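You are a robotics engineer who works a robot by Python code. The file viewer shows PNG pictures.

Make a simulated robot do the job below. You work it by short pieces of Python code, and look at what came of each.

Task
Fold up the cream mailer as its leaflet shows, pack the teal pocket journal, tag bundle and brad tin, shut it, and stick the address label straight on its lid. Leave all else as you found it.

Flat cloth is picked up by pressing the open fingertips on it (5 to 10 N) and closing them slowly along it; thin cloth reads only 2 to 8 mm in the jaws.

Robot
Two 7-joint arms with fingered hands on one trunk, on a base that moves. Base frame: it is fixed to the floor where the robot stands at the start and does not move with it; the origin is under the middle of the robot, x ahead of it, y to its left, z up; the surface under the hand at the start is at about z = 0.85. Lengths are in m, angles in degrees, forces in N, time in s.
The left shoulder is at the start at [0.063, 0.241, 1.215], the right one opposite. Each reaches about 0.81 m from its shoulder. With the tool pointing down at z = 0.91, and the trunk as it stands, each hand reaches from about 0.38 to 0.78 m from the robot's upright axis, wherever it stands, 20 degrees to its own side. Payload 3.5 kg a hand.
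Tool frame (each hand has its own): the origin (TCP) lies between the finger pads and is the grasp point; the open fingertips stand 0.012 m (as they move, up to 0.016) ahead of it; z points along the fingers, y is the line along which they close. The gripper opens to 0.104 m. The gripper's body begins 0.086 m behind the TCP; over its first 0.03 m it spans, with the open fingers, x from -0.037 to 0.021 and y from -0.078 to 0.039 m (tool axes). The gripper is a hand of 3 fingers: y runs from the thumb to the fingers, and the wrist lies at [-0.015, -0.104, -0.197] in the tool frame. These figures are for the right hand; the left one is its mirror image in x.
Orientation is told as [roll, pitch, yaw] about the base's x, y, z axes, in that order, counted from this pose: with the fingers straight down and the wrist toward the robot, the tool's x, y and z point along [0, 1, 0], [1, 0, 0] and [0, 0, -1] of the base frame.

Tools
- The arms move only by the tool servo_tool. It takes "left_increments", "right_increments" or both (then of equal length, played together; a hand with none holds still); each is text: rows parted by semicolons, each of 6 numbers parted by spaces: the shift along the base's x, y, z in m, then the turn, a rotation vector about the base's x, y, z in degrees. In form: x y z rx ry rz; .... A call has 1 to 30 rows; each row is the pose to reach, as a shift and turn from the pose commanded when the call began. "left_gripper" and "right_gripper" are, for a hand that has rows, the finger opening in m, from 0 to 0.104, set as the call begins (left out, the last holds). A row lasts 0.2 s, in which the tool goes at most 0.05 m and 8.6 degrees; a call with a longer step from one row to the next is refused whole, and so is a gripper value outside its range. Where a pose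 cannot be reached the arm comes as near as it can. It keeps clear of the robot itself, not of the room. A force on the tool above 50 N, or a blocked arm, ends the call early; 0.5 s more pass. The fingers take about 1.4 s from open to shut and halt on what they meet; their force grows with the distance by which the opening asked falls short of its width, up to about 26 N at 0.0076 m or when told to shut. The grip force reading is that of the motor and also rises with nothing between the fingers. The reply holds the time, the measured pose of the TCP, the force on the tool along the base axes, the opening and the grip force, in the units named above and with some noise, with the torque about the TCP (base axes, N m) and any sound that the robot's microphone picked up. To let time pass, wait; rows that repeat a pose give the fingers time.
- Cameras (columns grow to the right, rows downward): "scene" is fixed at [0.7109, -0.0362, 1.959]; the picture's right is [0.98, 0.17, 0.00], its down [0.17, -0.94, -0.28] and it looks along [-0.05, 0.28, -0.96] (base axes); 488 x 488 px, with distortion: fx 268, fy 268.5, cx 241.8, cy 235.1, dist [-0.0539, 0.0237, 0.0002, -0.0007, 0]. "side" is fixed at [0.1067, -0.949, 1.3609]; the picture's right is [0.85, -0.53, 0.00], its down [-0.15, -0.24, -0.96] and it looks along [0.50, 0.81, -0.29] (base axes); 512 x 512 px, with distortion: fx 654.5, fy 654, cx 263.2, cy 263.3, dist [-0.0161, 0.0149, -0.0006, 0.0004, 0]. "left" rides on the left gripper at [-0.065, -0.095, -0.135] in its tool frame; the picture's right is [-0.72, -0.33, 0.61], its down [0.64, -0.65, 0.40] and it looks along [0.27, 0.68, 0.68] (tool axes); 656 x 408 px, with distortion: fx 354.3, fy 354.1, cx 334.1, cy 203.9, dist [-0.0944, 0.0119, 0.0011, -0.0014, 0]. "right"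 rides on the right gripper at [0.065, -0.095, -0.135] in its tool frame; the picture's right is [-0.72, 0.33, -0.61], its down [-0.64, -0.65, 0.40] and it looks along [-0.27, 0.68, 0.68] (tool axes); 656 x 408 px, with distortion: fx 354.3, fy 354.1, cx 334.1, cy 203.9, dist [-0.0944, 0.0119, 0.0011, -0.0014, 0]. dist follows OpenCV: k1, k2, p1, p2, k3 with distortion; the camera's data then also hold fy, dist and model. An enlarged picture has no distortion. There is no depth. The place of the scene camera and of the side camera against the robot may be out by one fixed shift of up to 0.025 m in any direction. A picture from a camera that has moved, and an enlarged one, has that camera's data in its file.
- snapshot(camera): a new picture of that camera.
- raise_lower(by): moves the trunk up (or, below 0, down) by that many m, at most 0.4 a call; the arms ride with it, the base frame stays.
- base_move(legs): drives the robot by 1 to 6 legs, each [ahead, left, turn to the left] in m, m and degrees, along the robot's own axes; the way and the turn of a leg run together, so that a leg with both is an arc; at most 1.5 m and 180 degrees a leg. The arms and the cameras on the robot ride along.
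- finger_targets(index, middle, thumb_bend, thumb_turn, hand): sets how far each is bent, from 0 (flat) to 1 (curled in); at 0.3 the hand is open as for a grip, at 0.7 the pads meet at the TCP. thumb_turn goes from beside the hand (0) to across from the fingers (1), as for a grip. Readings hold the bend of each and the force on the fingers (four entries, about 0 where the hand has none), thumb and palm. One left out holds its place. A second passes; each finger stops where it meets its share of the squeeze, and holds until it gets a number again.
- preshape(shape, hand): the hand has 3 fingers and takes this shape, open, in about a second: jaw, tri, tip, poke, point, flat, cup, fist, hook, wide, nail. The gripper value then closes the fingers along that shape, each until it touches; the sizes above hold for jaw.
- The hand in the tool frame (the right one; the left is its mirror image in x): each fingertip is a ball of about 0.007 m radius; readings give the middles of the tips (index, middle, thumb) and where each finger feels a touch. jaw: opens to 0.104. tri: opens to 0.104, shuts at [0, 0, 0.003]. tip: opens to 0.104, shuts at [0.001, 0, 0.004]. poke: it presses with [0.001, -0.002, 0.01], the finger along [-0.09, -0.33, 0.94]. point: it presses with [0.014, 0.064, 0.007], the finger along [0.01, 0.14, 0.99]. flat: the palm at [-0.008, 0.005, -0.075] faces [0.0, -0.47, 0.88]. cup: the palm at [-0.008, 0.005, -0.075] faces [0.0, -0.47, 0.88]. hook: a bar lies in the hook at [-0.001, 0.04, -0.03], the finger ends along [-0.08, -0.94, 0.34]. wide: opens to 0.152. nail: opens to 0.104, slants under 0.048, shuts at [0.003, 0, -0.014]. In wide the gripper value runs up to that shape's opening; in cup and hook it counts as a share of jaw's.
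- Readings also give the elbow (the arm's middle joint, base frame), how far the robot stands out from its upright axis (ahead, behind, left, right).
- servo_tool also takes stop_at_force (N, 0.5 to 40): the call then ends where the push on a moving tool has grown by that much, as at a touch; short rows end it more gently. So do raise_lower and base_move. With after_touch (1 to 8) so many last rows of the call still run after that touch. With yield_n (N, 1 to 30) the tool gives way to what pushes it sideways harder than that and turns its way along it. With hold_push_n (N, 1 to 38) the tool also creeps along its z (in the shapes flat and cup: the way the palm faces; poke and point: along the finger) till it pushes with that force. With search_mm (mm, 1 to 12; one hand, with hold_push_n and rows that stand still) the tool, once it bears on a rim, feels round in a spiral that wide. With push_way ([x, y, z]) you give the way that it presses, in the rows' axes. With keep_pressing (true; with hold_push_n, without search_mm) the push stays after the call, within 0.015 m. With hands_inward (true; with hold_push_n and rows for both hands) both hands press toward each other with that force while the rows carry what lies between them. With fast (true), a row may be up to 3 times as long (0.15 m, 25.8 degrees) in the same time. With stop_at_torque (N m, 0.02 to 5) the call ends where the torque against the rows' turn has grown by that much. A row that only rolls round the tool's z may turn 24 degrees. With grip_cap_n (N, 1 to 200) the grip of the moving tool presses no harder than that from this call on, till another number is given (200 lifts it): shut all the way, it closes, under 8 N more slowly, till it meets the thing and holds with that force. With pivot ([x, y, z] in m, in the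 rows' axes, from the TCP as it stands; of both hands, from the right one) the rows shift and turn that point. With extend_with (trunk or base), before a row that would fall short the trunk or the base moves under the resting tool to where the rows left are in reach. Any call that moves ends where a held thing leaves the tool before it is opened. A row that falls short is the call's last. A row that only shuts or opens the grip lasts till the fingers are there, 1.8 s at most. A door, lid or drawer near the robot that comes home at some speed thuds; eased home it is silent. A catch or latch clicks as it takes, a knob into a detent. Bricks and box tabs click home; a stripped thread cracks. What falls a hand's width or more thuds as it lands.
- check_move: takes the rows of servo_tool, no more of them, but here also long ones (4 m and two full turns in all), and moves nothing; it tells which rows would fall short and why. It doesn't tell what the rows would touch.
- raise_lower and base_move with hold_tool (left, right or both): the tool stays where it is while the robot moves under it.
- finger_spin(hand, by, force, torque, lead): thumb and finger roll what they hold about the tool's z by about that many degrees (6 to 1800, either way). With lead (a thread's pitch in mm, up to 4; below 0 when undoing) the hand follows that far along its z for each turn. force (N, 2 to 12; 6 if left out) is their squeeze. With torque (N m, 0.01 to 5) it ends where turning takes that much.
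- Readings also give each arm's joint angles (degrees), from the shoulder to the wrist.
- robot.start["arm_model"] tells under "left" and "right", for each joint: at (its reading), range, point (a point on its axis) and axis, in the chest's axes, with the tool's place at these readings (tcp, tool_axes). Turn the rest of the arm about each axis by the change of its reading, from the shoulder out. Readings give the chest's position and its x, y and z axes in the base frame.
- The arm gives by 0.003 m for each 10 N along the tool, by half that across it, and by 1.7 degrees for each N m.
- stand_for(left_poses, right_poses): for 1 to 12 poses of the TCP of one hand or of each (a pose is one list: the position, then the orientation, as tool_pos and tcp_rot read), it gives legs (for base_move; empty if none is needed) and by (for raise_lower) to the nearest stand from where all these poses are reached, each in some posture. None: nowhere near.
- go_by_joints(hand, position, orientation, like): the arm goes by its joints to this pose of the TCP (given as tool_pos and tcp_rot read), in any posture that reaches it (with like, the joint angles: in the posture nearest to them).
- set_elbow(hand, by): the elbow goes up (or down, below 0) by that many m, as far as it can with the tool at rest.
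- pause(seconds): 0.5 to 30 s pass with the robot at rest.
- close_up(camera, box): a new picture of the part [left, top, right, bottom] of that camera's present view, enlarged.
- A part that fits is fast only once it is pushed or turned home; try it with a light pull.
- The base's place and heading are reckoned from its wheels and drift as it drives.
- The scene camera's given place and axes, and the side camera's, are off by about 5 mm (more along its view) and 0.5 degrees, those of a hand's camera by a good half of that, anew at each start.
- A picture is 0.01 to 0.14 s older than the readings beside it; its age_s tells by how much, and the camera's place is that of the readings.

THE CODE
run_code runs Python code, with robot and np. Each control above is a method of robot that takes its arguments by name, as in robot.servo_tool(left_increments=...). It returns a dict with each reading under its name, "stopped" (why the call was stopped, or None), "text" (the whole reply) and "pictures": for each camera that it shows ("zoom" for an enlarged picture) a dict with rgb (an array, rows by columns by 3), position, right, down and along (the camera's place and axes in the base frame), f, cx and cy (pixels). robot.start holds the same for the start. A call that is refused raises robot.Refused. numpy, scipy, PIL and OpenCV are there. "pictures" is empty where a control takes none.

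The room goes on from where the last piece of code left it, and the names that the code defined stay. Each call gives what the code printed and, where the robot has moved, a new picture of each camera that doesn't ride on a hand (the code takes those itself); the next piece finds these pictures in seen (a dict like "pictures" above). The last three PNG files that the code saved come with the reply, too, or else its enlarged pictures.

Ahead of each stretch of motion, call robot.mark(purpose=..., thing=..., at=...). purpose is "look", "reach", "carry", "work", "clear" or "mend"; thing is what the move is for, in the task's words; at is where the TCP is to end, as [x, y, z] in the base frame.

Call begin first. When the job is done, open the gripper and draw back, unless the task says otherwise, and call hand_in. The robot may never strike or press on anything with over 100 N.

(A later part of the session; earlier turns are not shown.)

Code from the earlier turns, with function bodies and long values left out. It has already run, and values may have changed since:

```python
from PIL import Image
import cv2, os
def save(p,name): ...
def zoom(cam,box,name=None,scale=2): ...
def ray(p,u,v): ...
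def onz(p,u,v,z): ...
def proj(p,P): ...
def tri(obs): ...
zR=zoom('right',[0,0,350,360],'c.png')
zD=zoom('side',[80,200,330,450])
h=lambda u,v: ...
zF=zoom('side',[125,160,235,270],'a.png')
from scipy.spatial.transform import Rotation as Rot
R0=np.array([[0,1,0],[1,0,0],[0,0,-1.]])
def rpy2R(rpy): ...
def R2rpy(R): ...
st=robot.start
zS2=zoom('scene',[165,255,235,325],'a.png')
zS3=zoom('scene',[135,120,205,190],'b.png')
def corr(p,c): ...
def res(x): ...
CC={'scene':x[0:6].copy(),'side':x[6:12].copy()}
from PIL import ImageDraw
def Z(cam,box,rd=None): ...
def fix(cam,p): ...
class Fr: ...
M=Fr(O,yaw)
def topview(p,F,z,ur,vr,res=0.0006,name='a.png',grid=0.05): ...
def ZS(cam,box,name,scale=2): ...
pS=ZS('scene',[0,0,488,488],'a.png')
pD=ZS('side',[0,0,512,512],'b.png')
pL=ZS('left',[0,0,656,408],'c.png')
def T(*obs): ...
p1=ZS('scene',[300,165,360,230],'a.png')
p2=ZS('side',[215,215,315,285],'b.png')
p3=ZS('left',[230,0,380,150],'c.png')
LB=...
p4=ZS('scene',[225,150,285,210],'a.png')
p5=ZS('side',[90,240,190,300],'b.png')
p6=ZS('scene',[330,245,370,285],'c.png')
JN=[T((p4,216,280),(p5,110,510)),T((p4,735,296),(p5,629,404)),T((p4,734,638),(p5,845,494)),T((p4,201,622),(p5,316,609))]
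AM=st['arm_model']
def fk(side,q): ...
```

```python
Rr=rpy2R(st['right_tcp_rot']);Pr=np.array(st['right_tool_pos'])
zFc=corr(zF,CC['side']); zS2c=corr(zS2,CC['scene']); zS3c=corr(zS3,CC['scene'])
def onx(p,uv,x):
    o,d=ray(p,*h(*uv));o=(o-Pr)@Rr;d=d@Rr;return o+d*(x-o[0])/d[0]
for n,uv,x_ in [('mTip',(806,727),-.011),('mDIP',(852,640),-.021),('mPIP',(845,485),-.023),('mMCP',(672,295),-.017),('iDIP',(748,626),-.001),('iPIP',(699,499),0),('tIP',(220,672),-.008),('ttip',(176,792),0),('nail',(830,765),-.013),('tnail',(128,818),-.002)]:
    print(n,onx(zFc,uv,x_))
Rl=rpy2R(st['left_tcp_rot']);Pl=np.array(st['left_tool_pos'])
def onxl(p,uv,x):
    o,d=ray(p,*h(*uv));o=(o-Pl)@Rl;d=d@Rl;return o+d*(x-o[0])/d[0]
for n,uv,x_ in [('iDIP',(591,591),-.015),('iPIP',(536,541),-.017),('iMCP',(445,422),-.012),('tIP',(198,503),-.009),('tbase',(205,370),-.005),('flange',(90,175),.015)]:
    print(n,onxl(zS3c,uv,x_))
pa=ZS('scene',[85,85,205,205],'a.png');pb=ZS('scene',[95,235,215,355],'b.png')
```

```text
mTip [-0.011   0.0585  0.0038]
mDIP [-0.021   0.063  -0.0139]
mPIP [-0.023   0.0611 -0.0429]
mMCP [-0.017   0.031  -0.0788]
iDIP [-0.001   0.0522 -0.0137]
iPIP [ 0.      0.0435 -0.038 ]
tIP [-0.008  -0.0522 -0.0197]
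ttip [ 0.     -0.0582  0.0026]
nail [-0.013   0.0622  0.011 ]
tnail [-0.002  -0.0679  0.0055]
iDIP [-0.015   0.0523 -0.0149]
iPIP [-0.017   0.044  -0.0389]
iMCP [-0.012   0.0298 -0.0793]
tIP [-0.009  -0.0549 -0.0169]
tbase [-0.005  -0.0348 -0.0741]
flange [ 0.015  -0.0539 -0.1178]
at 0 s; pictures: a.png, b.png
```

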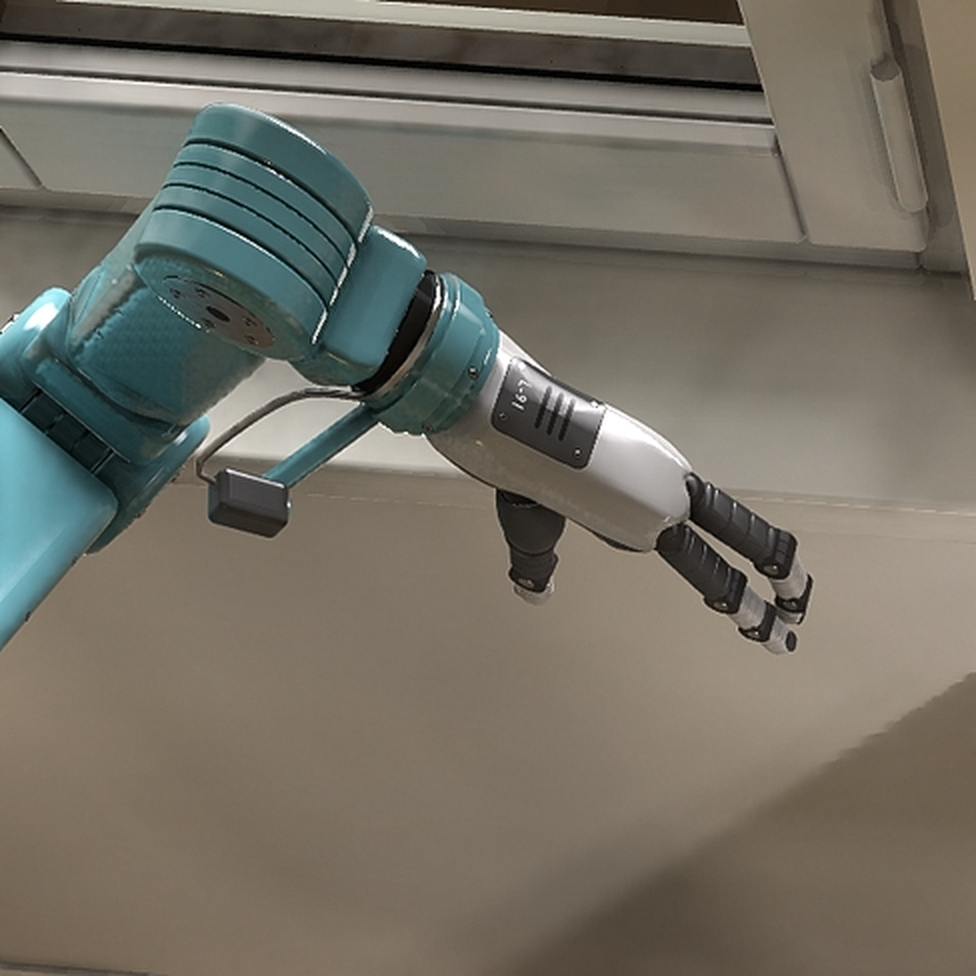

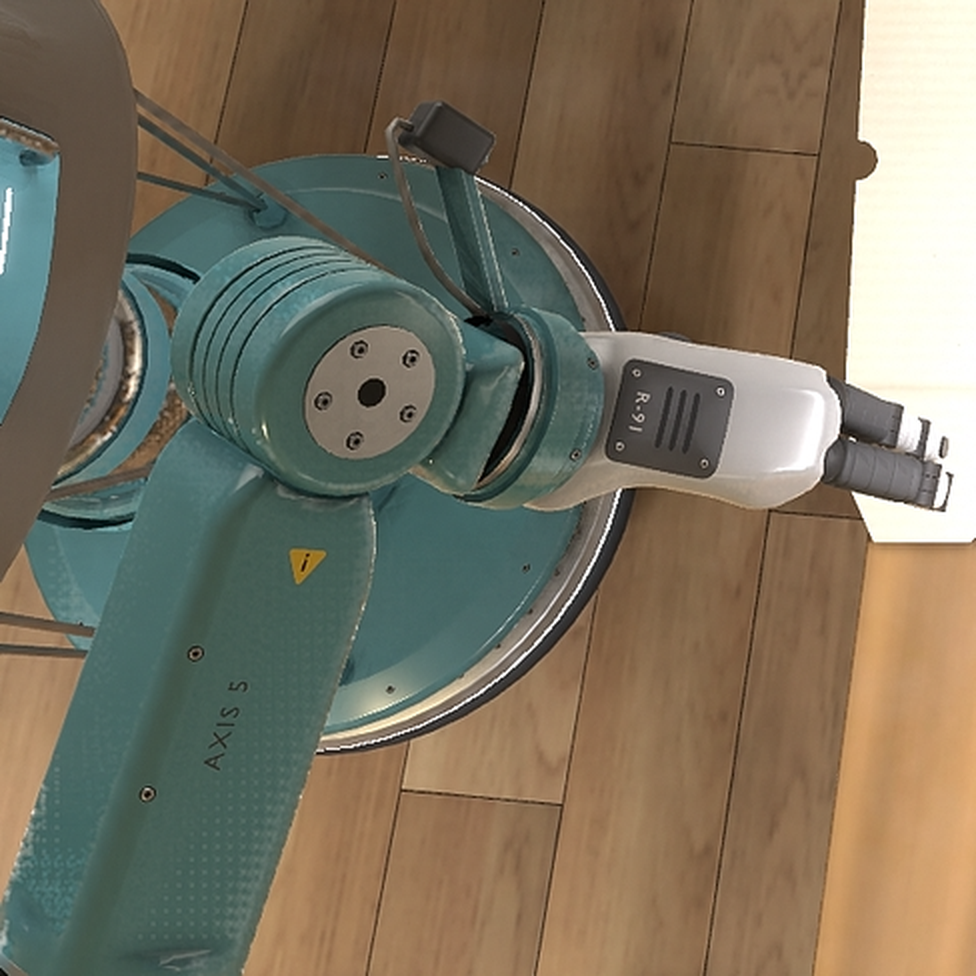

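```python
lib=r'''
from scipy.spatial.transform import Slerp
from scipy.interpolate import PchipInterpolator
ZT=0.849; TH=0.003
def Rx(a):return Rot.from_euler('x',a,degrees=True).as_matrix()
def Ry(a):return Rot.from_euler('y',a,degrees=True).as_matrix()
def Rz(a):return Rot.from_euler('z',a,degrees=True).as_matrix()
def H(R=np.eye(3),t=(0,0,0)):
    A=np.eye(4);A[:3,:3]=R;A[:3,3]=t;return A
def hinge(p,ax,a):
    R=Rot.from_rotvec(np.array(ax,float)*np.radians(a)).as_matrix();p=np.array(p,float);return H(R,p-R@p)
def rect(u0,u1,v0,v1):return [(u0,v0),(u1,v0),(u1,v1),(u0,v1)]
mir=lambda P,su,sv:[(su*a,sv*b) for a,b in P]
EAR=[(.084,.118),(.149,.118),(.147,.168),(.135,.1925),(.086,.1925),(.084,.190)]
WING=[(.156,.110),(.300,.110),(.278,.174),(.219,.174),(.186,.157),(.166,.137)]
PAN={'base':(None,None,None,rect(-.081,.081,-.119,.119)),
 'F':('base',(-.081,0,0),(0,1,0),rect(-.152,-.081,-.1175,.1175)),
 'B':('base',(.081,0,0),(0,-1,0),rect(.081,.154,-.118,.118)),
 'lid':('B',(.154,0,0),(0,-1,0),rect(.154,.308,-.110,.110)),
 'tuck':('lid',(.308,0,0),(0,-1,0),[(.308,-.106),(.352,-.106),(.368,-.1),(.3755,-.084),(.3755,.084),(.368,.1),(.352,.106),(.308,.106)])}
for sd,sv in(('L',1),('R',-1)):
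    PAN['eF'+sd]=('F',(0,sv*.118,0),(sv,0,0),mir(EAR,-1,sv))
    PAN['eB'+sd]=('B',(0,sv*.118,0),(sv,0,0),mir(EAR,1,sv))
    PAN['S'+sd]=('base',(0,sv*.119,0),(sv,0,0),mir(rect(-.080,.080,.119,.194),1,sv))
    PAN['D'+sd]=('S'+sd,(0,sv*.194,0),(sv,0,0),mir(rect(-.074,.074,.194,.2),1,sv))
    PAN['I'+sd]=('D'+sd,(0,sv*.2,0),(sv,0,0),mir(rect(-.074,.074,.2,.2715),1,sv))
    PAN['w'+sd]=('lid',(0,sv*.110,0),(sv,0,0),mir(WING,1,sv))
def panels(F,ang={},T0=None):
    out={}
    for k,(par,p,ax,poly) in PAN.items():
        if par is None: out[k]=H(F.R,F.o+[0,0,ZT+TH/2])@(np.eye(4) if T0 is None else T0)
        else: out[k]=out[par]@hinge(p,ax,ang.get(k,0))
    return out
def pp(Ts,k,u,v,w=0): return (Ts[k]@np.array([u,v,w,1.]))[:3]
def pdist(Ts,k,S):
    Tm=Ts[k];q=(S[:,:3]-Tm[:3,3])@Tm[:3,:3];poly=np.array(PAN[k][3],np.float32)
    d2=np.array([max(0,-cv2.pointPolygonTest(poly*1000,(float(a*1000),float(b*1000)),True))/1000 for a,b in q[:,:2]])
    return np.hypot(d2,np.maximum(0,np.abs(q[:,2])-TH/2))-S[:,3]
def chain(P,r,n=3):
    o=[]
    for i in range(len(P)-1):
        for t in np.linspace(0,1,n,endpoint=False): o.append([*(np.array(P[i])*(1-t)+np.array(P[i+1])*t),r[i]*(1-t)+r[i+1]*t])
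    o.append([*P[-1],r[-1]]);return o
def fing(mcp,tip,L=(.046,.027,.019),k=.75):
    mcp=np.array(mcp);tip=np.array(tip);d=tip-mcp;D=np.linalg.norm(d[1:])
    bs=np.linspace(0,1.8,200);ends=L[0]+L[1]*np.exp(1j*bs)+L[2]*np.exp(1j*bs*(1+k))
    i=np.argmin(np.abs(np.abs(ends)-D));b=bs[i];a=np.angle(d[1]+1j*d[2])-np.angle(ends[i])
    p1=L[0]*np.exp(1j*a);p2=p1+L[1]*np.exp(1j*(a+b))
    return [mcp,mcp+[d[0]*.5,p1.real,p1.imag],mcp+[d[0]*.8,p2.real,p2.imag],tip]
def jawtips(w):
    t=w/.104;return np.array([[.006,.007+.051*t,.004],[-.011,.007+.052*t,.004],[0,-.008-.051*t,.003]])
FLAT=np.array([[.012,.106,-.021],[-.012,.108,-.020],[.04,.0,-.06]])
def handS(side,P,R,tips):
    tips=np.array(tips,float);S=[];N=[]
    def add(n,L): S.extend(L);N.extend([n]*len(L))
    add('index',chain(fing([.010,.024,-.073],tips[0],L=(.041,.026,.019)),[.010,.009,.008,.007]))
    add('middle',chain(fing([-.014,.031,-.079],tips[1],L=(.047,.028,.019)),[.010,.009,.008,.007]))
    tb=np.array([.004,-.035,-.095]);tt=tips[2];m=(tb+tt)/2
    out=np.array([0,-1,0.])*max(0,(.112-np.linalg.norm(tt-tb)))*.9
    add('thumb',chain([tb,tb*.6+tt*.4+out,tb*.22+tt*.78+out*.9,tt],[.019,.015,.010,.008]))
    for x_ in(-.018,.004): add('palm',chain([[x_,.022,-.088],[x_,-.012,-.102],[x_-.003,-.042,-.118]],[.015,.019,.022]))
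    add('wrist',chain([[-.015,-.058,-.136],[-.015,-.104,-.197]],[.037,.056]))
    add('cam',[[.068,-.103,-.143,.024],[.04,-.08,-.14,.01]])
    S=np.array(S)
    if side=='left': S[:,0]*=-1
    S[:,:3]=S[:,:3]@R.T+P;return S,np.array(N)
def envd(S):
    x,y,z,r=S.T;d={}
    d['wall']=(0.635+(x-.482)*.092-y)*.996-r-np.where((x<.5)&(z<1.06),.035,0)
    ex=.482+(.635-y)*.094
    d['table']=np.hypot(np.maximum(0,ex-x),np.maximum(0,np.abs(z-(ZT-.02))-.02))-r
    d['shelf']=np.hypot(np.maximum(0,.898+(.658-y)*.092-x),np.maximum(0,1.325-z))-r
    d['back']=1.108+(.69-y)*.092-x-r
    n=(.843-x)*.867+(z-.853)*.498; s_=(x-.843)*.498+(z-.853)*.867
    d['leaflet']=np.sqrt(np.maximum(0,n)**2+np.maximum(0,y-.04)**2+np.maximum(0,s_-.302)**2)-r
    q=Fr((1.005,.456),13.5).l(S[:,:3]);d['disp']=np.sqrt(np.maximum(0,np.abs(q[:,0])-.062)**2+np.maximum(0,np.abs(q[:,1])-.062)**2+np.maximum(0,z-.925)**2)-r
    return d
def report(S,N,Ts=None,lim=.01,skip=()):
    o={}
    D=envd(S)
    if Ts is not None: D.update({k:pdist(Ts,k,S) for k in Ts})
    for k,d in D.items():
        if k in skip: continue
        i=np.argmin(d)
        if d[i]<lim:o[k]=(str(N[i]),round(float(d[i])*1000))
    return o
def overlay(p,Ts,name,scale=2,hands=(),keys=None):
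    im=Image.fromarray(np.asarray(p['rgb']).astype(np.uint8));im=im.resize((int(im.width*scale),int(im.height*scale)),Image.LANCZOS);d=ImageDraw.Draw(im)
    for k in (keys or Ts or []):
        P=np.array([pp(Ts,k,a,b) for a,b in PAN[k][3]]);
        if ((P-p['position'])@p['along']).min()<.02: continue
        q=(proj(p,P)+.5)*scale-.5
        d.line([tuple(a) for a in q]+[tuple(q[0])],fill=(255,0,255),width=1)
    for S in hands:
        q=(proj(p,S[:,:3])+.5)*scale-.5;zz=(S[:,:3]-p['position'])@p['along']
        for (a,b),r,z_ in zip(q,S[:,3],zz):
            if z_>.02: rr=r/z_*p['f']*scale;d.ellipse([a-rr,b-rr,a+rr,b+rr],outline=(255,255,0))
    im.save(name)
# ---- state and motion
ST=dict(robot.start);CMD={}
def sync(r,sides=('left','right')):
    for s in sides: CMD[s]=(np.array(r[s+'_tool_pos'],float),rpy2R(r[s+'_tcp_rot']))
sync(ST)
def upd(r):
    for k,v in r.items():
        if k not in('pictures',): ST[k]=v
    return r
def meas(s): return np.array(ST[s+'_tool_pos'],float),rpy2R(ST[s+'_tcp_rot'])
def tipsW(s):
    P,R=meas(s);return P+np.array(ST[s+'_fingertips'])@R.T
def tipsT(s):
    t=np.array(ST[s+'_fingertips'],float)
    if s=='left': t[:,0]*=-1
    return t
def nowS(s): return handS(s,*meas(s),tipsT(s))
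def show(r=None,sides=('left','right')):
    r=r or ST
    print('t',r.get('t'),'stopped:',r.get('stopped'))
    known=set(robot.start.keys())
    for k in r:
        if k not in known: print('  ',k,r[k])
    for s in sides:
        print(' ',s,r[s+'_tool_pos'],r[s+'_tcp_rot'],'F',r[s+'_wrist_force'],'w',r[s+'_width'],'ff',r[s+'_finger forces'],'el',r[s+'_elbow'],'err',((np.array(r[s+'_tool_pos'])-CMD[s][0])*1000).round(1))
def ang(Ra,Rb): return np.degrees(np.linalg.norm(Rot.from_matrix(Rb@Ra.T).as_rotvec()))
def dense(start,W,m=12):
    W=[start]+list(W);P=np.array([w[0] for w in W],float);Rs=Rot.from_matrix([w[1] for w in W])
    seg=[max(np.linalg.norm(P[i+1]-P[i])/.04,ang(W[i][1],W[i+1][1])/8,1e-4) for i in range(len(W)-1)]
    t=np.r_[0,np.cumsum(seg)];tt=np.concatenate([np.linspace(t[i],t[i+1],m,endpoint=False) for i in range(len(W)-1)]+[[t[-1]]])
    f=PchipInterpolator(t,P) if len(W)>2 else (lambda x:P[0]+(P[1]-P[0])*(x/t[-1])[:,None])
    return f(tt),Slerp(t,Rs)(tt)
def path(start,W,step=.035,dang=7,n=None):
    P,Rs=dense(start,W)
    ds=np.maximum(np.linalg.norm(np.diff(P,axis=0),axis=1)/step,np.degrees((Rs[1:]*Rs[:-1].inv()).magnitude())/dang)+1e-9
    s=np.r_[0,np.cumsum(ds)]
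    if n is None: n=max(1,int(np.ceil(s[-1])))
    ss=np.linspace(0,s[-1],n+1)[1:];ss[-1]=s[-1]
    Pn=np.stack([np.interp(ss,s,P[:,i]) for i in range(3)],1);Rn=Slerp(s,Rs)(ss).as_matrix()
    return list(zip(Pn,Rn))
def rows(start,L):
    return '; '.join(' '.join('%.5f'%a for a in np.r_[P-start[0],Rot.from_matrix(R@start[1].T).as_rotvec(degrees=True)]) for P,R in L)
def chk(left=None,right=None):
    kw={}
    for s,L in(('left',left),('right',right)):
        if L: kw[s+'_increments']=rows(CMD[s],L)
    r=robot.check_move(**kw);return r['text'] if isinstance(r,dict) else r
def run(left=None,right=None,lg=None,rg=None,quiet=False,**kw):
    Ls={s:list(L) for s,L in(('left',left),('right',right)) if L}
    n=max(len(L) for L in Ls.values())
    for L in Ls.values(): L+= [L[-1]]*(n-len(L))
    k=int(np.ceil(n/30));cut=np.linspace(0,n,k+1).round().astype(int)
    for a,b in zip(cut[:-1],cut[1:]):
        args=dict(kw)
        for s,L in Ls.items(): args[s+'_increments']=rows(CMD[s],L[a:b])
        if a==0:
            if lg is not None: args['left_gripper']=lg
            if rg is not None: args['right_gripper']=rg
        r=robot.servo_tool(**args);
        for kk in [x for x in ST if x not in robot.start]: ST.pop(kk)
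        upd(r)
        for s,L in Ls.items(): CMD[s]=L[b-1]
        if r['stopped'] or 'hold_push_n' in kw or 'yield_n' in kw: sync(r,Ls.keys())
        if r['stopped']: break
    if not quiet: show(r)
    return r
def go(left=None,right=None,step=.035,dang=7,**kw):
    n=max(len(path(CMD[s],W,step,dang)) for s,W in(('left',left),('right',right)) if W)
    return run(left=path(CMD['left'],left,step,dang,n) if left else None,right=path(CMD['right'],right,step,dang,n) if right else None,**kw)
def OR(yaw=0,pitch=0,roll=0,F=None):
    # pitch>0: fingers swing forward/up from straight down; yaw about z, from the mailer's u axis
    F=F or M
    return Rz(F.yaw+yaw)@Ry(-pitch)@Rx(roll)@R0
def at(pt,R,off): return (np.array(pt,float)-R@np.array(off,float),R)
def mark(purpose,thing,P): robot.mark(purpose=purpose,thing=thing,at=[round(float(a),3) for a in P])
# ---- own IK, to see reach and elbow room from another stand
def chestT(x=None,y=None,hd=None):
    T=H(np.array(ST['chest axes']).T,ST['chest position'])
    if x is None: return T
    a,b,c=ST['robot x, y, heading'];return H(Rz(hd),(x,y,0))@np.linalg.inv(H(Rz(c),(a,b,0)))@T
def ik(side,P,R,Tc,q0):
    Pc=Tc[:3,:3].T@(P-Tc[:3,3]);Rc=Tc[:3,:3].T@R;q=np.array(q0,float);lim=np.array(AM[side]['range'])
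    for it in range(60):
        p,r,pts_,ax=fk(side,q);e=np.r_[Pc-p,.25*Rot.from_matrix(Rc@r.T).as_rotvec()]
        if np.linalg.norm(e)<2e-4:break
        J=np.vstack([np.cross(ax,p-pts_).T,.25*ax.T]);dq=np.degrees(J.T@np.linalg.solve(J@J.T+1e-4*np.eye(6),e))
        q=np.clip(q+dq*min(1,10/np.abs(dq).max()),lim[:,0]+2,lim[:,1]-2)
    return q,np.linalg.norm(e),Tc[:3,:3]@pts_[3]+Tc[:3,3]
def reach(side,P,R,Tc):
    sh=Tc[:3,:3]@np.array([.02,.2405*(1 if side=='left' else -1),0])+Tc[:3,3]
    w=P+R@np.array([.015 if side=='left' else -.015,-.104,-.197]);return round(float(np.linalg.norm(w-sh)),3),w.round(3)
'''
open('lib.py','w').write(lib);exec(lib)
Ts=panels(M)
overlay(pb,None,'a.png',scale=2,hands=[nowS('right')[0]])
overlay(corr(zD,CC['side']),Ts,'b.png',hands=[nowS('right')[0]])
print(chk(right=[(CMD['right'][0]+[0,0,-.04],CMD['right'][1])]))
```

```text
every row is in reach
right fingertips at the last pose, as now bent (base frame): [[0.589, 0.024, 1.036], [0.59, 0.007, 1.035], [0.472, 0.018, 1.037]]
at 0 s; pictures: scene, side, a.png, b.png
```

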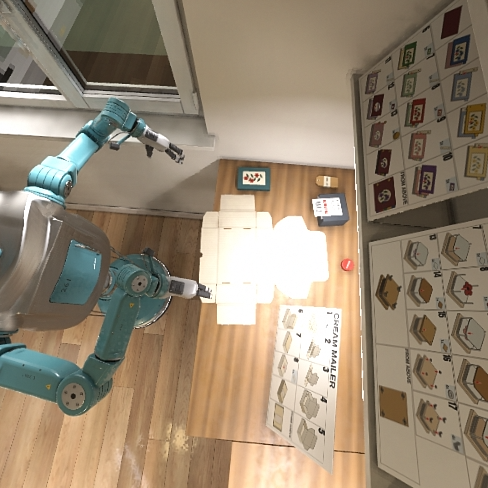

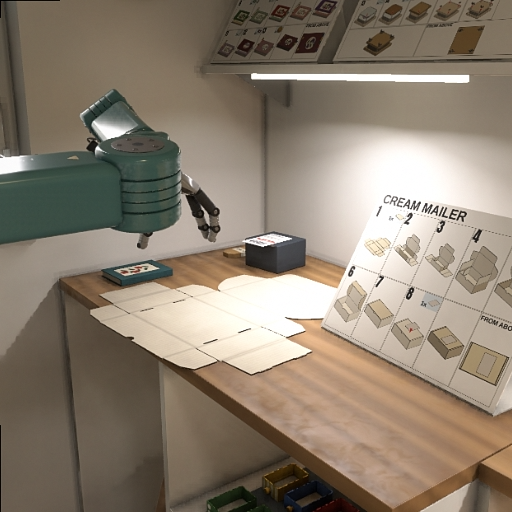

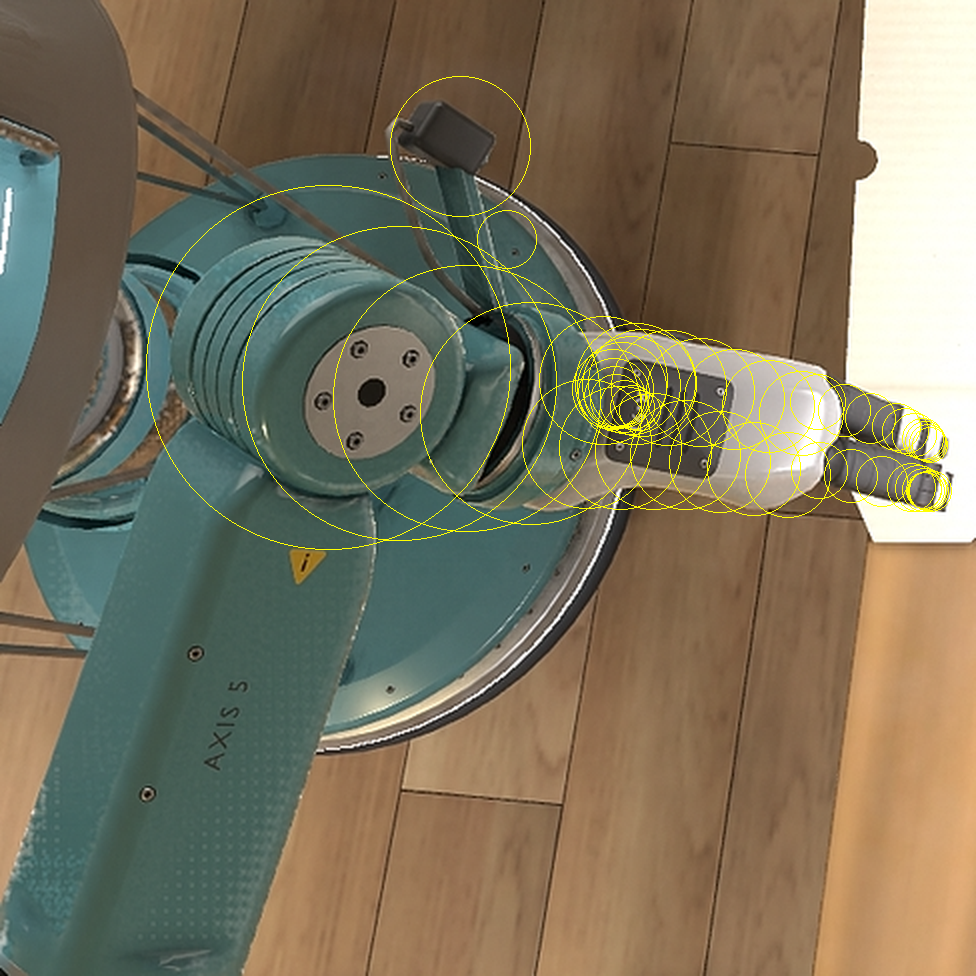

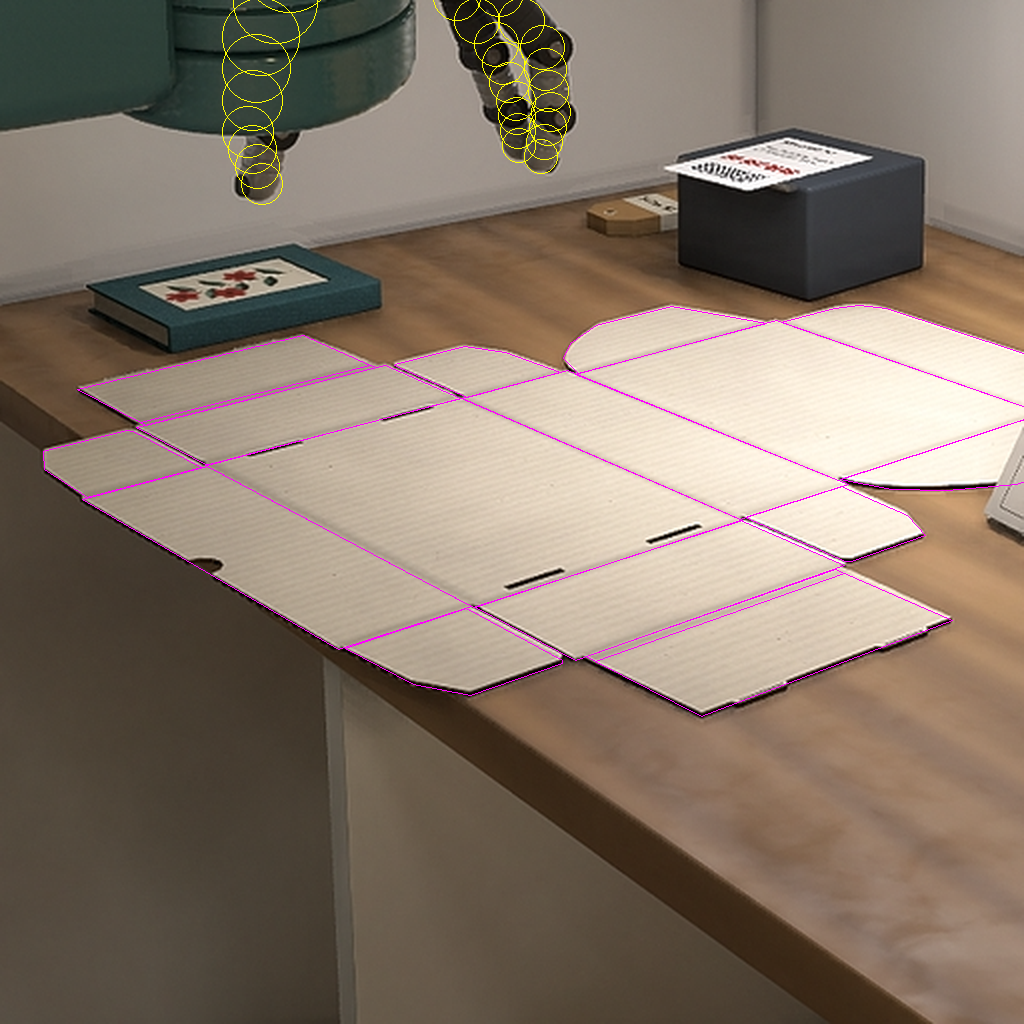

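```python
M2=Fr((0.577,0.197),6.5)
Tc=chestT(0.11,0.02,32)
def tryposes(side,L,Tc,q0=None):
    q=np.array(q0 if q0 is not None else ST[side+'_joint angles'])
    for nm,(P,R),tips,Ts in L:
        q,e,el=ik(side,P,R,Tc,q)
        print(side,nm,'err %.4f'%e,q.round(0),'el',el.round(2),reach(side,P,R,Tc),report(*handS(side,P,R,tips),Ts,lim=.012))
    return q
FL=np.array([0,.107,-.0205])
zb=ZT+TH
tryposes('right',[('press0',(M.w([.125,-.03,zb+.011]),OR(85)),jawtips(.07),panels(M)),
 ('press1',(M2.w([.125,-.03,zb+.011]),OR(85,F=M2)),jawtips(.07),panels(M2,{'B':65},hinge((.081,0,0),(0,1,0),65))),
 ('base',(M2.w([.04,-.03,zb+.011]),OR(85,F=M2)),jawtips(.07),panels(M2,{'B':45,'F':115})),
 ('ph2a',at(M2.w([.081+.062*np.cos(.7)+.0085*np.sin(.7),-.105,ZT+.062*np.sin(.7)-.0085*np.cos(.7)]),OR(105,15,F=M2),FL),FLAT,panels(M2,{'B':40,'F':90})),
 ('ph2b',at(M2.w([.09,-.105,ZT+.06]),OR(95,5,F=M2),FL),FLAT,panels(M2,{'B':90,'F':90})),
 ('ph2c',at(M2.w([.064,-.105,ZT+.058]),OR(85,0,F=M2),FL),FLAT,panels(M2,{'B':115,'F':90})),
 ('side0',at(M2.w([-.066,-.18,ZT-.008]),OR(30,10,F=M2),FL),FLAT,panels(M2,{'B':90,'F':90,'eFR':90,'eBR':90})),
 ('side1',(M2.w([0,-.115,ZT+.03]),OR(90,0,F=M2)),jawtips(.01),panels(M2,{'B':90,'F':90,'eFR':90,'eBR':90,'SR':90,'DR':90,'IR':90})),
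 ],Tc)
tryposes('left',[('under',at(M2.w([-.135,.05,ZT-.009]),OR(-15,5,F=M2),FL),FLAT,panels(M2)),
 ('tilt',at(M2.w([.081-.216*np.cos(1.13)-.008,.05,ZT+.216*np.sin(1.13)-.004]),OR(-15,5,F=M2),FL),FLAT,panels(M2,{'B':65},hinge((.081,0,0),(0,1,0),65))),
 ('F115',at(M2.w([-.066,.05,ZT+.056]),OR(-15,0,F=M2),FL),FLAT,panels(M2,{'B':45,'F':115})),
 ('hold',(M2.w([-.01,.02,zb+.011]),OR(-20,F=M2)),jawtips(.03),panels(M2,{'B':115,'F':90})),
 ],Tc)
```

```text
right press0 err 0.0001 [ 77.  20. -73.  30. 106. -60. -66.] el [ 0.57 -0.07  1.12] (0.575, array([0.793, 0.09 , 1.06 ])) {'table': ('index', 3), 'B': ('index', 0), 'lid': ('middle', 9)}
right press1 err 0.0000 [ 74.  37. -80.  70.  96. -48. -37.] el [ 0.58 -0.16  1.12] (0.51, array([0.722, 0.078, 1.06 ])) {'table': ('index', 3), 'base': ('cam', 11), 'B': ('index', 0), 'lid': ('middle', 9), 'SR': ('cam', 11)}
right base err 0.0000 [ 73.  45. -86.  95.  80. -42. -12.] el [ 0.58 -0.2   1.12] (0.436, array([0.638, 0.068, 1.06 ])) {'table': ('index', 3), 'base': ('index', 0)}
right ph2a err 0.0000 [  66.   39.  -67.   27.  129.  -81. -107.] el [ 0.57 -0.17  1.1 ] (0.577, array([ 0.827, -0.119,  0.998])) {'B': ('index', -7), 'lid': ('middle', 6), 'eBR': ('index', -8), 'wR': ('middle', 0)}
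right ph2b err 0.0000 [ 63.  65. -72.  84. 118. -54. -69.] el [ 0.54 -0.3   1.14] (0.47, array([ 0.738, -0.115,  1.066])) {'B': ('index', -7), 'lid': ('index', 4), 'eBR': ('index', -7), 'wR': ('index', 1)}
right ph2c err 0.0000 [ 65.  74. -77. 104. 102. -44. -42.] el [ 0.53 -0.34  1.16] (0.404, array([ 0.673, -0.111,  1.084])) {'B': ('index', -7), 'lid': ('index', -2), 'eBR': ('index', -3), 'wR': ('index', -5)}
right side0 err 0.0013 [ 20.  72. -92. 142. -37. -71.  99.] el [ 0.46 -0.37  1.1 ] (0.244, array([ 0.349, -0.143,  0.978])) {'table': ('middle', -5), 'SR': ('middle', -5), 'DR': ('middle', -6), 'IR': ('middle', -6)}
right side1 err 0.0000 [ 79.  62. -96. 111.  86. -38. -20.] el [ 0.56 -0.28  1.16] (0.375, array([ 0.617, -0.019,  1.076])) {'eFR': ('thumb', 3), 'eBR': ('thumb', 3), 'SR': ('thumb', -1), 'IR': ('index', 1)}
left under err 0.0000 [ -7.  23. -33. 134.  10. -67.   1.] el [-0.05  0.32  0.93] (0.282, array([0.216, 0.28 , 0.997])) {'F': ('middle', -8)}
left tilt err 0.0001 [  36.    0.  -29.  131.   21. -111.    7.] el [0.19 0.34 0.96] (0.296, array([0.331, 0.293, 1.198])) {'F': ('middle', -2)}
left F115 err 0.0000 [ 15.  11. -34. 131.  15. -93.   3.] el [0.07 0.33 0.92] (0.295, array([0.299, 0.285, 1.082])) {'F': ('middle', -3)}
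left hold err 0.0001 [ 36.  -7. -39.  88.  16. -78.  -2.] el [0.21 0.3  0.97] (0.457, array([0.467, 0.255, 1.06 ])) {'table': ('index', 3), 'base': ('index', 0), 'B': ('middle', 7), 'lid': ('palm', -1)}
at 0 s; pictures: none, as the robot has not moved
```

```python
def rel(poses,x,y,hd):
    a,b,c=ST['robot x, y, heading'];Tm=H(Rz(c),(a,b,0))@np.linalg.inv(H(Rz(hd),(x,y,0)))
    return [(Tm[:3,:3]@P+Tm[:3,3],Tm[:3,:3]@R) for P,R in poses]
SA=(0.12,0.02,30)
Rp=[(M.w([.12,-.04,zb+.08]),OR(80)),(M.w([.12,-.04,zb+.011]),OR(80)),(M2.w([.125,-.04,zb+.011]),OR(80,F=M2)),(M2.w([.04,-.04,zb+.011]),OR(80,F=M2))]
Lp=[at(M2.w([-.19,.08,ZT+.05]),OR(-25,5,F=M2),FL),at(M2.w([-.17,.07,ZT-.015]),OR(-25,5,F=M2),FL),at(M2.w([-.135,.05,ZT-.012]),OR(-25,5,F=M2),FL),at(M2.w([-.10,.05,ZT+.11]),OR(-25,5,F=M2),FL),at(M2.w([-.018,.05,ZT+.19]),OR(-25,10,F=M2),FL)]
print(chk(right=rel(Rp,*SA)));print(chk(left=rel(Lp,*SA)))
print(rel(Rp,*SA)[0][0],rel(Lp,*SA)[0][0])
print(robot.stand_for(right_poses=[[*P,*R2rpy(R)] for P,R in Rp],left_poses=[[*P,*R2rpy(R)] for P,R in Lp]))
```

```text
every row is in reach
right fingertips at the last pose, as now bent (base frame): [[0.531, -0.076, 0.86], [0.546, -0.085, 0.86], [0.471, -0.177, 0.862]]
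left hand would fall short: row 1, 2, 3, 4, 5 (row 1: joint 4 at its end (1 is at the shoulder); short by 0.278 m and 35.0 degrees; another posture of the arm reaches the last pose; with extend_with the robot looks for a place from which the rows are in reach)
left fingertips at the last pose, as now bent (base frame): [[0.452, 0.008, 1.008], [0.466, 0.018, 1.007], [0.38, 0.098, 0.988]]
[ 0.6382 -0.1835  0.932 ] [0.2709 0.153  0.8693]
{'stopped': None, 'text': 'legs: [[0.15, 0.0, 0.0], [0.0, 0.0, 60.0]]\nby: 0.0', 'legs': [[0.15, 0.0, 0.0], [0.0, 0.0, 60.0]], 'by': 0.0, 'pictures': {}}
at 0 s; pictures: scene, side
```

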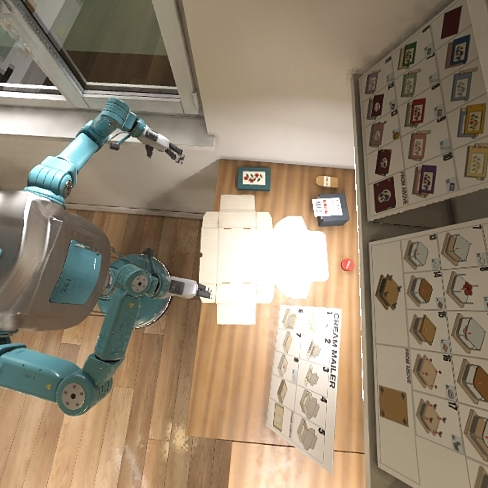

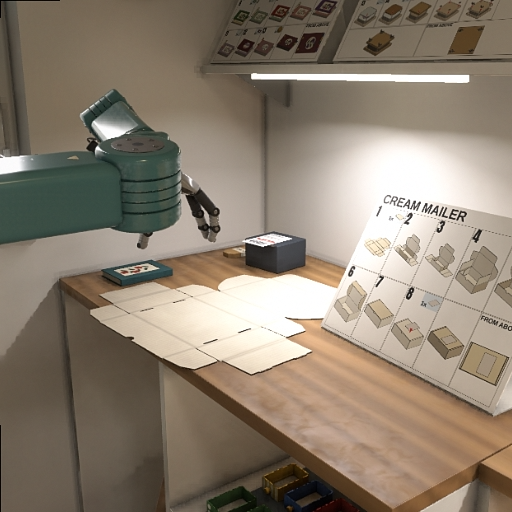

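```python
SA=(0.125,0.02,32)
Rp=[(M.w([.12,-.045,zb+.08]),OR(80)),(M.w([.12,-.045,zb+.011]),OR(80)),(M.w([.04,-.04,zb+.011]),OR(80))]
for yw in(-15,-30):
  Lp=[at(M.w([-.18,.07,ZT+.05]),OR(yw,5),FL),at(M.w([-.17,.06,ZT-.015]),OR(yw,5),FL),at(M.w([-.138,.05,ZT-.012]),OR(yw,5),FL),at(M.w([-.105,.05,ZT+.11]),OR(yw,5),FL),at(M.w([-.018,.05,ZT+.19]),OR(yw,10),FL)]
  L=rel(Lp,*SA);print(L[0][0],R2rpy(L[0][1]))
  mid=(np.array([.41,.30,1.0]),Rz(-22)@R0)
  print(chk(left=[mid]+L))
print(chk(right=rel(Rp,*SA)))
```

```text
[0.3087 0.077  0.8693] [ -0.      -5.     -37.4668]
left hand would fall short: row 2, 3 (row 2: joint 4 at its end (1 is at the shoulder); short by 0.174 m and 10.0 degrees; another posture of the arm reaches the last pose; with extend_with the robot looks for a place from which the rows are in reach)
left fingertips at the last pose, as now bent (base frame): [[0.495, -0.045, 1.008], [0.507, -0.032, 1.007], [0.407, 0.03, 0.988]]
[0.3281 0.0964 0.8693] [  0.      -5.     -52.4668]
every row is in reach
left fingertips at the last pose, as now bent (base frame): [[0.502, -0.035, 1.008], [0.516, -0.026, 1.007], [0.437, 0.06, 0.988]]
every row is in reach
right fingertips at the last pose, as now bent (base frame): [[0.58, -0.121, 0.86], [0.595, -0.129, 0.86], [0.523, -0.223, 0.862]]
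at 0 s; pictures: scene, side
```

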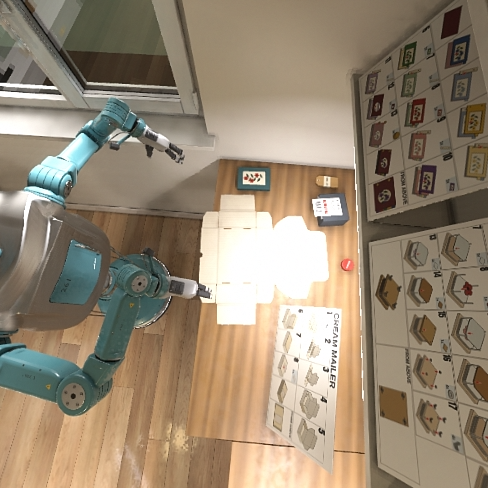

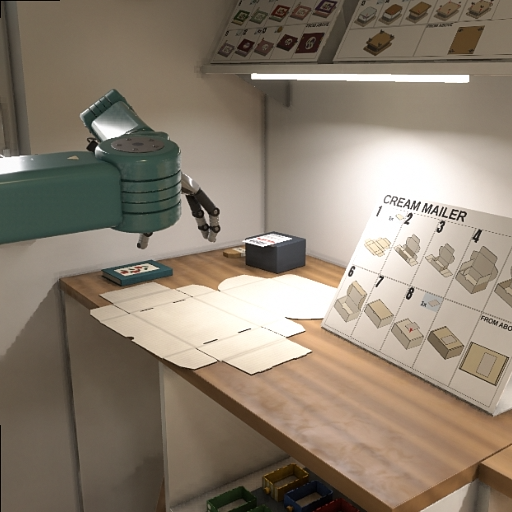

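```python
Lr=rel([at(M.w([-.18,.07,ZT+.07]),OR(-30,5),FL)],*SA)[0]
Rr_=rel([(M.w([.115,-.045,zb+.10]),OR(80))],*SA)[0]
WL=[(np.array([.40,.30,1.0]),Rz(-24)@R0),Lr]; WR=[Rr_]
n=max(len(path(CMD['left'],WL,.04,7)),len(path(CMD['right'],WR,.04,7)))
PL=path(CMD['left'],WL,.04,7,n);PR=path(CMD['right'],WR,.04,7,n)
print(n,chk(left=PL,right=PR))
q=np.array(ST['left_joint angles'])
for P,R in PL:
    q,e,el=ik('left',P,R,chestT(),q);print(el.round(3),end=' ')
mark('reach','cream mailer',M.w([.115,-.045,zb+.10]))
r=run(left=PL,right=PR,rg=.07)
print(ST['stands out'],ST['chest position'])
```

```text
12 every row is in reach
left fingertips at the last pose, as now bent (base frame): [[0.359, 0.047, 0.892], [0.373, 0.057, 0.891], [0.292, 0.143, 0.882]]
right fingertips at the last pose, as now bent (base frame): [[0.648, -0.154, 0.949], [0.663, -0.162, 0.949], [0.59, -0.256, 0.951]]
[0.037 0.514 1.087] [0.046 0.52  1.099] [0.058 0.527 1.116] [0.073 0.535 1.142] [0.092 0.542 1.196] [0.112 0.529 1.134] [0.125 0.515 1.102] [0.135 0.501 1.076] [0.142 0.485 1.054] [0.144 0.47  1.034] [0.143 0.454 1.015] [0.139 0.439 0.999] t 3.1 stopped: None
   left joints allow a turn about the tool's z of [270.0, -10.0]
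   right joints allow a turn about the tool's z of [150.0, -30.0]
  left [0.3284, 0.1001, 0.8888] [0.4, -5.0, -52.4] F [0.8, 0.7, 0.0] w 0.1035 ff [0.0, 0.0, 0.0, 0.1, 0.0, 0.0] el [0.1373, 0.4418, 1.001] err [ 0.3  3.7 -0.5]
  right [0.625, -0.2069, 0.9532] [0.0, 0.1, 57.7] F [-0.9, -0.8, -0.7] w 0.0712 ff [0.1, 0.0, 0.0, 0.0, 0.1, 0.0] el [0.3144, -0.3945, 1.1518] err [ 4.4 -1.2  1.2]
[0.679, 0.24, 0.515, 0.462] [0.0434, 0.0008, 1.2177]
at 3 s; pictures: scene, side
```

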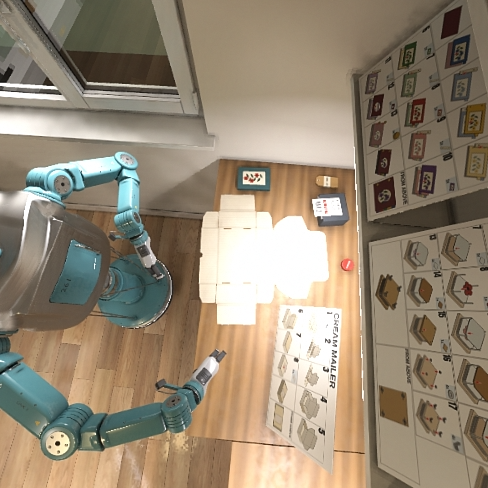

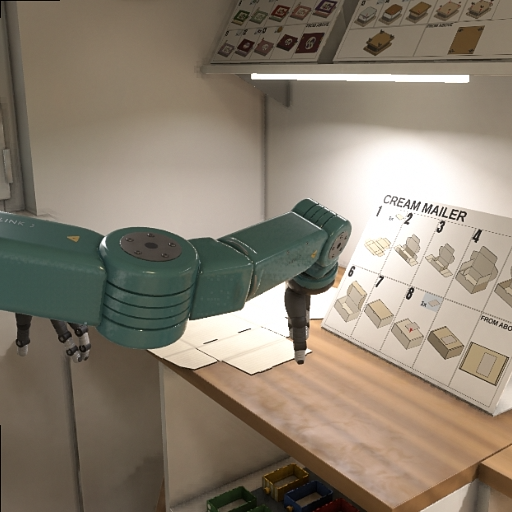

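```python
def envd2(S):
    x,y,z,r=S.T
    yw=0.638+(x-.482)*.092
    return np.minimum(yw-y,np.sqrt(np.maximum(0,yw-.052-y)**2+np.maximum(0,np.abs(z-1.003)-.016)**2+np.maximum(0,x-.48)**2))-r
def act(r,quiet=False):
    for kk in [x for x in ST if x not in robot.start]: ST.pop(kk)
    upd(r)
    if not quiet: show(r)
    return r
mark('reach','cream mailer',M.w([-.18,.07,ZT+.07]))
r=act(robot.set_elbow(hand='left',by=-0.045)); print(ST['stands out'])
r=act(robot.preshape(shape='flat',hand='left')); print(ST['left_fingertips'],ST['left_bend'])
```

```text
t 4.1 stopped: None
  left [0.3287, 0.1004, 0.8887] [0.2, -5.0, -52.3] F [1.2, 0.1, -0.2] w 0.1035 ff [0.1, 0.0, 0.0, 0.0, 0.0, 0.1] el [0.1002, 0.4001, 0.9614] err [ 0.6  4.  -0.6]
  right [0.6252, -0.2071, 0.9533] [-0.1, 0.2, 57.5] F [0.8, -0.8, 0.2] w 0.0712 ff [0.0, 0.0, 0.1, 0.0, 0.1, 0.1] el [0.3144, -0.3945, 1.1518] err [ 4.6 -1.4  1.3]
[0.68, 0.24, 0.473, 0.463]
t 5.0 stopped: None
  left [0.3286, 0.1003, 0.8887] [0.2, -5.0, -52.3] F [0.0, -0.6, -0.1] w 0.0 ff [0.1, 0.1, 0.0, 0.1, 0.0, 0.1] el [0.1005, 0.3988, 0.9598] err [ 0.5  3.9 -0.6]
  right [0.625, -0.2073, 0.953] [-0.1, 0.2, 57.5] F [0.3, -0.2, -0.3] w 0.0712 ff [0.0, 0.0, 0.0, 0.0, 0.0, 0.0] el [0.3144, -0.3945, 1.1518] err [ 4.4 -1.6  1. ]
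[[-0.0108, 0.0939, -0.0204], [0.0113, 0.102, -0.0146], [-0.0495, 0.0514, -0.0435]] [0.01, 0.03, 0.33, 0.17]
at 5 s; pictures: scene, side
```

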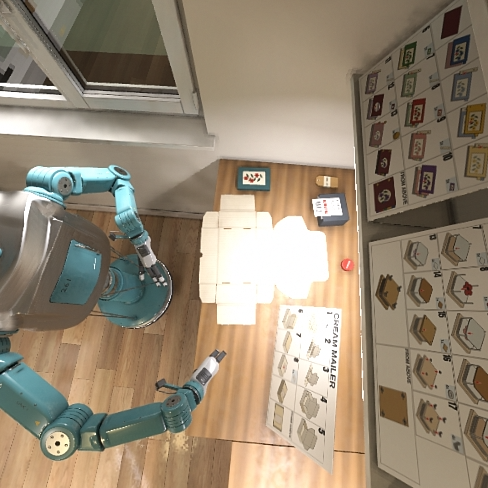

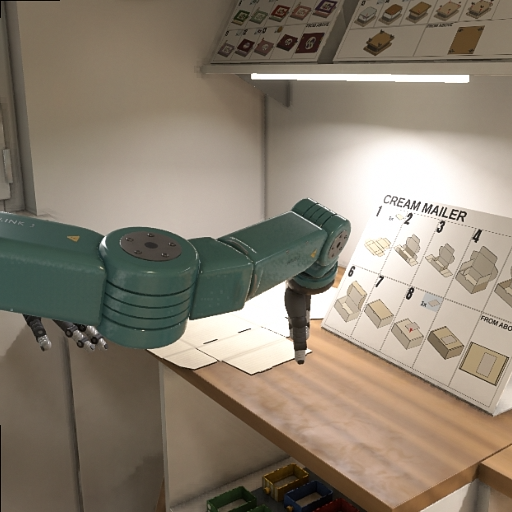

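```python
r=act(robot.base_move(legs=[[0.128,-0.022,32]])); sync(r)
print(r['robot x, y, heading'],r['stands out'],r['chest position'],ST['left_fingertips'],ST['left_bend'])
Ts=panels(M)
pa=Z('right',[0,0,656,408]);overlay(pa,Ts,'a.png',scale=1.5)
pb=Z('left',[0,0,656,408]);overlay(pb,Ts,'b.png',scale=1.5)
pc=Z('scene',[160,180,330,350]);overlay(pc,Ts,'c.png',hands=[nowS('left')[0][[9,19,29]],nowS('right')[0][[9,19,29]]])
```

```text
t 7.2 stopped: None
  left [0.353, 0.2733, 0.8881] [0.2, -5.0, -20.4] F [-0.7, 0.3, 0.9] w 0.0 ff [0.0, 0.0, 0.0, 0.0, 0.0, 0.1] el [0.0017, 0.4085, 0.9612] err [ 24.9 176.9  -1.2]
  right [0.7659, 0.1707, 0.9539] [-0.1, 0.2, 89.4] F [0.4, -0.8, -0.1] w 0.0712 ff [0.0, 0.0, 0.0, 0.0, 0.1, 0.0] el [0.6021, -0.1502, 1.1486] err [145.3 376.4   1.9]
[0.1286, 0.0111, 32.0] [0.679, 0.24, 0.473, 0.463] [0.1652, 0.038, 1.2176] [[-0.0109, 0.0936, -0.0214], [0.0117, 0.1062, -0.019], [-0.0409, 0.0576, -0.0471]] [0.01, 0.0, 0.32, 0.0]
at 7 s; pictures: scene, side, a.png, b.png, c.png
```

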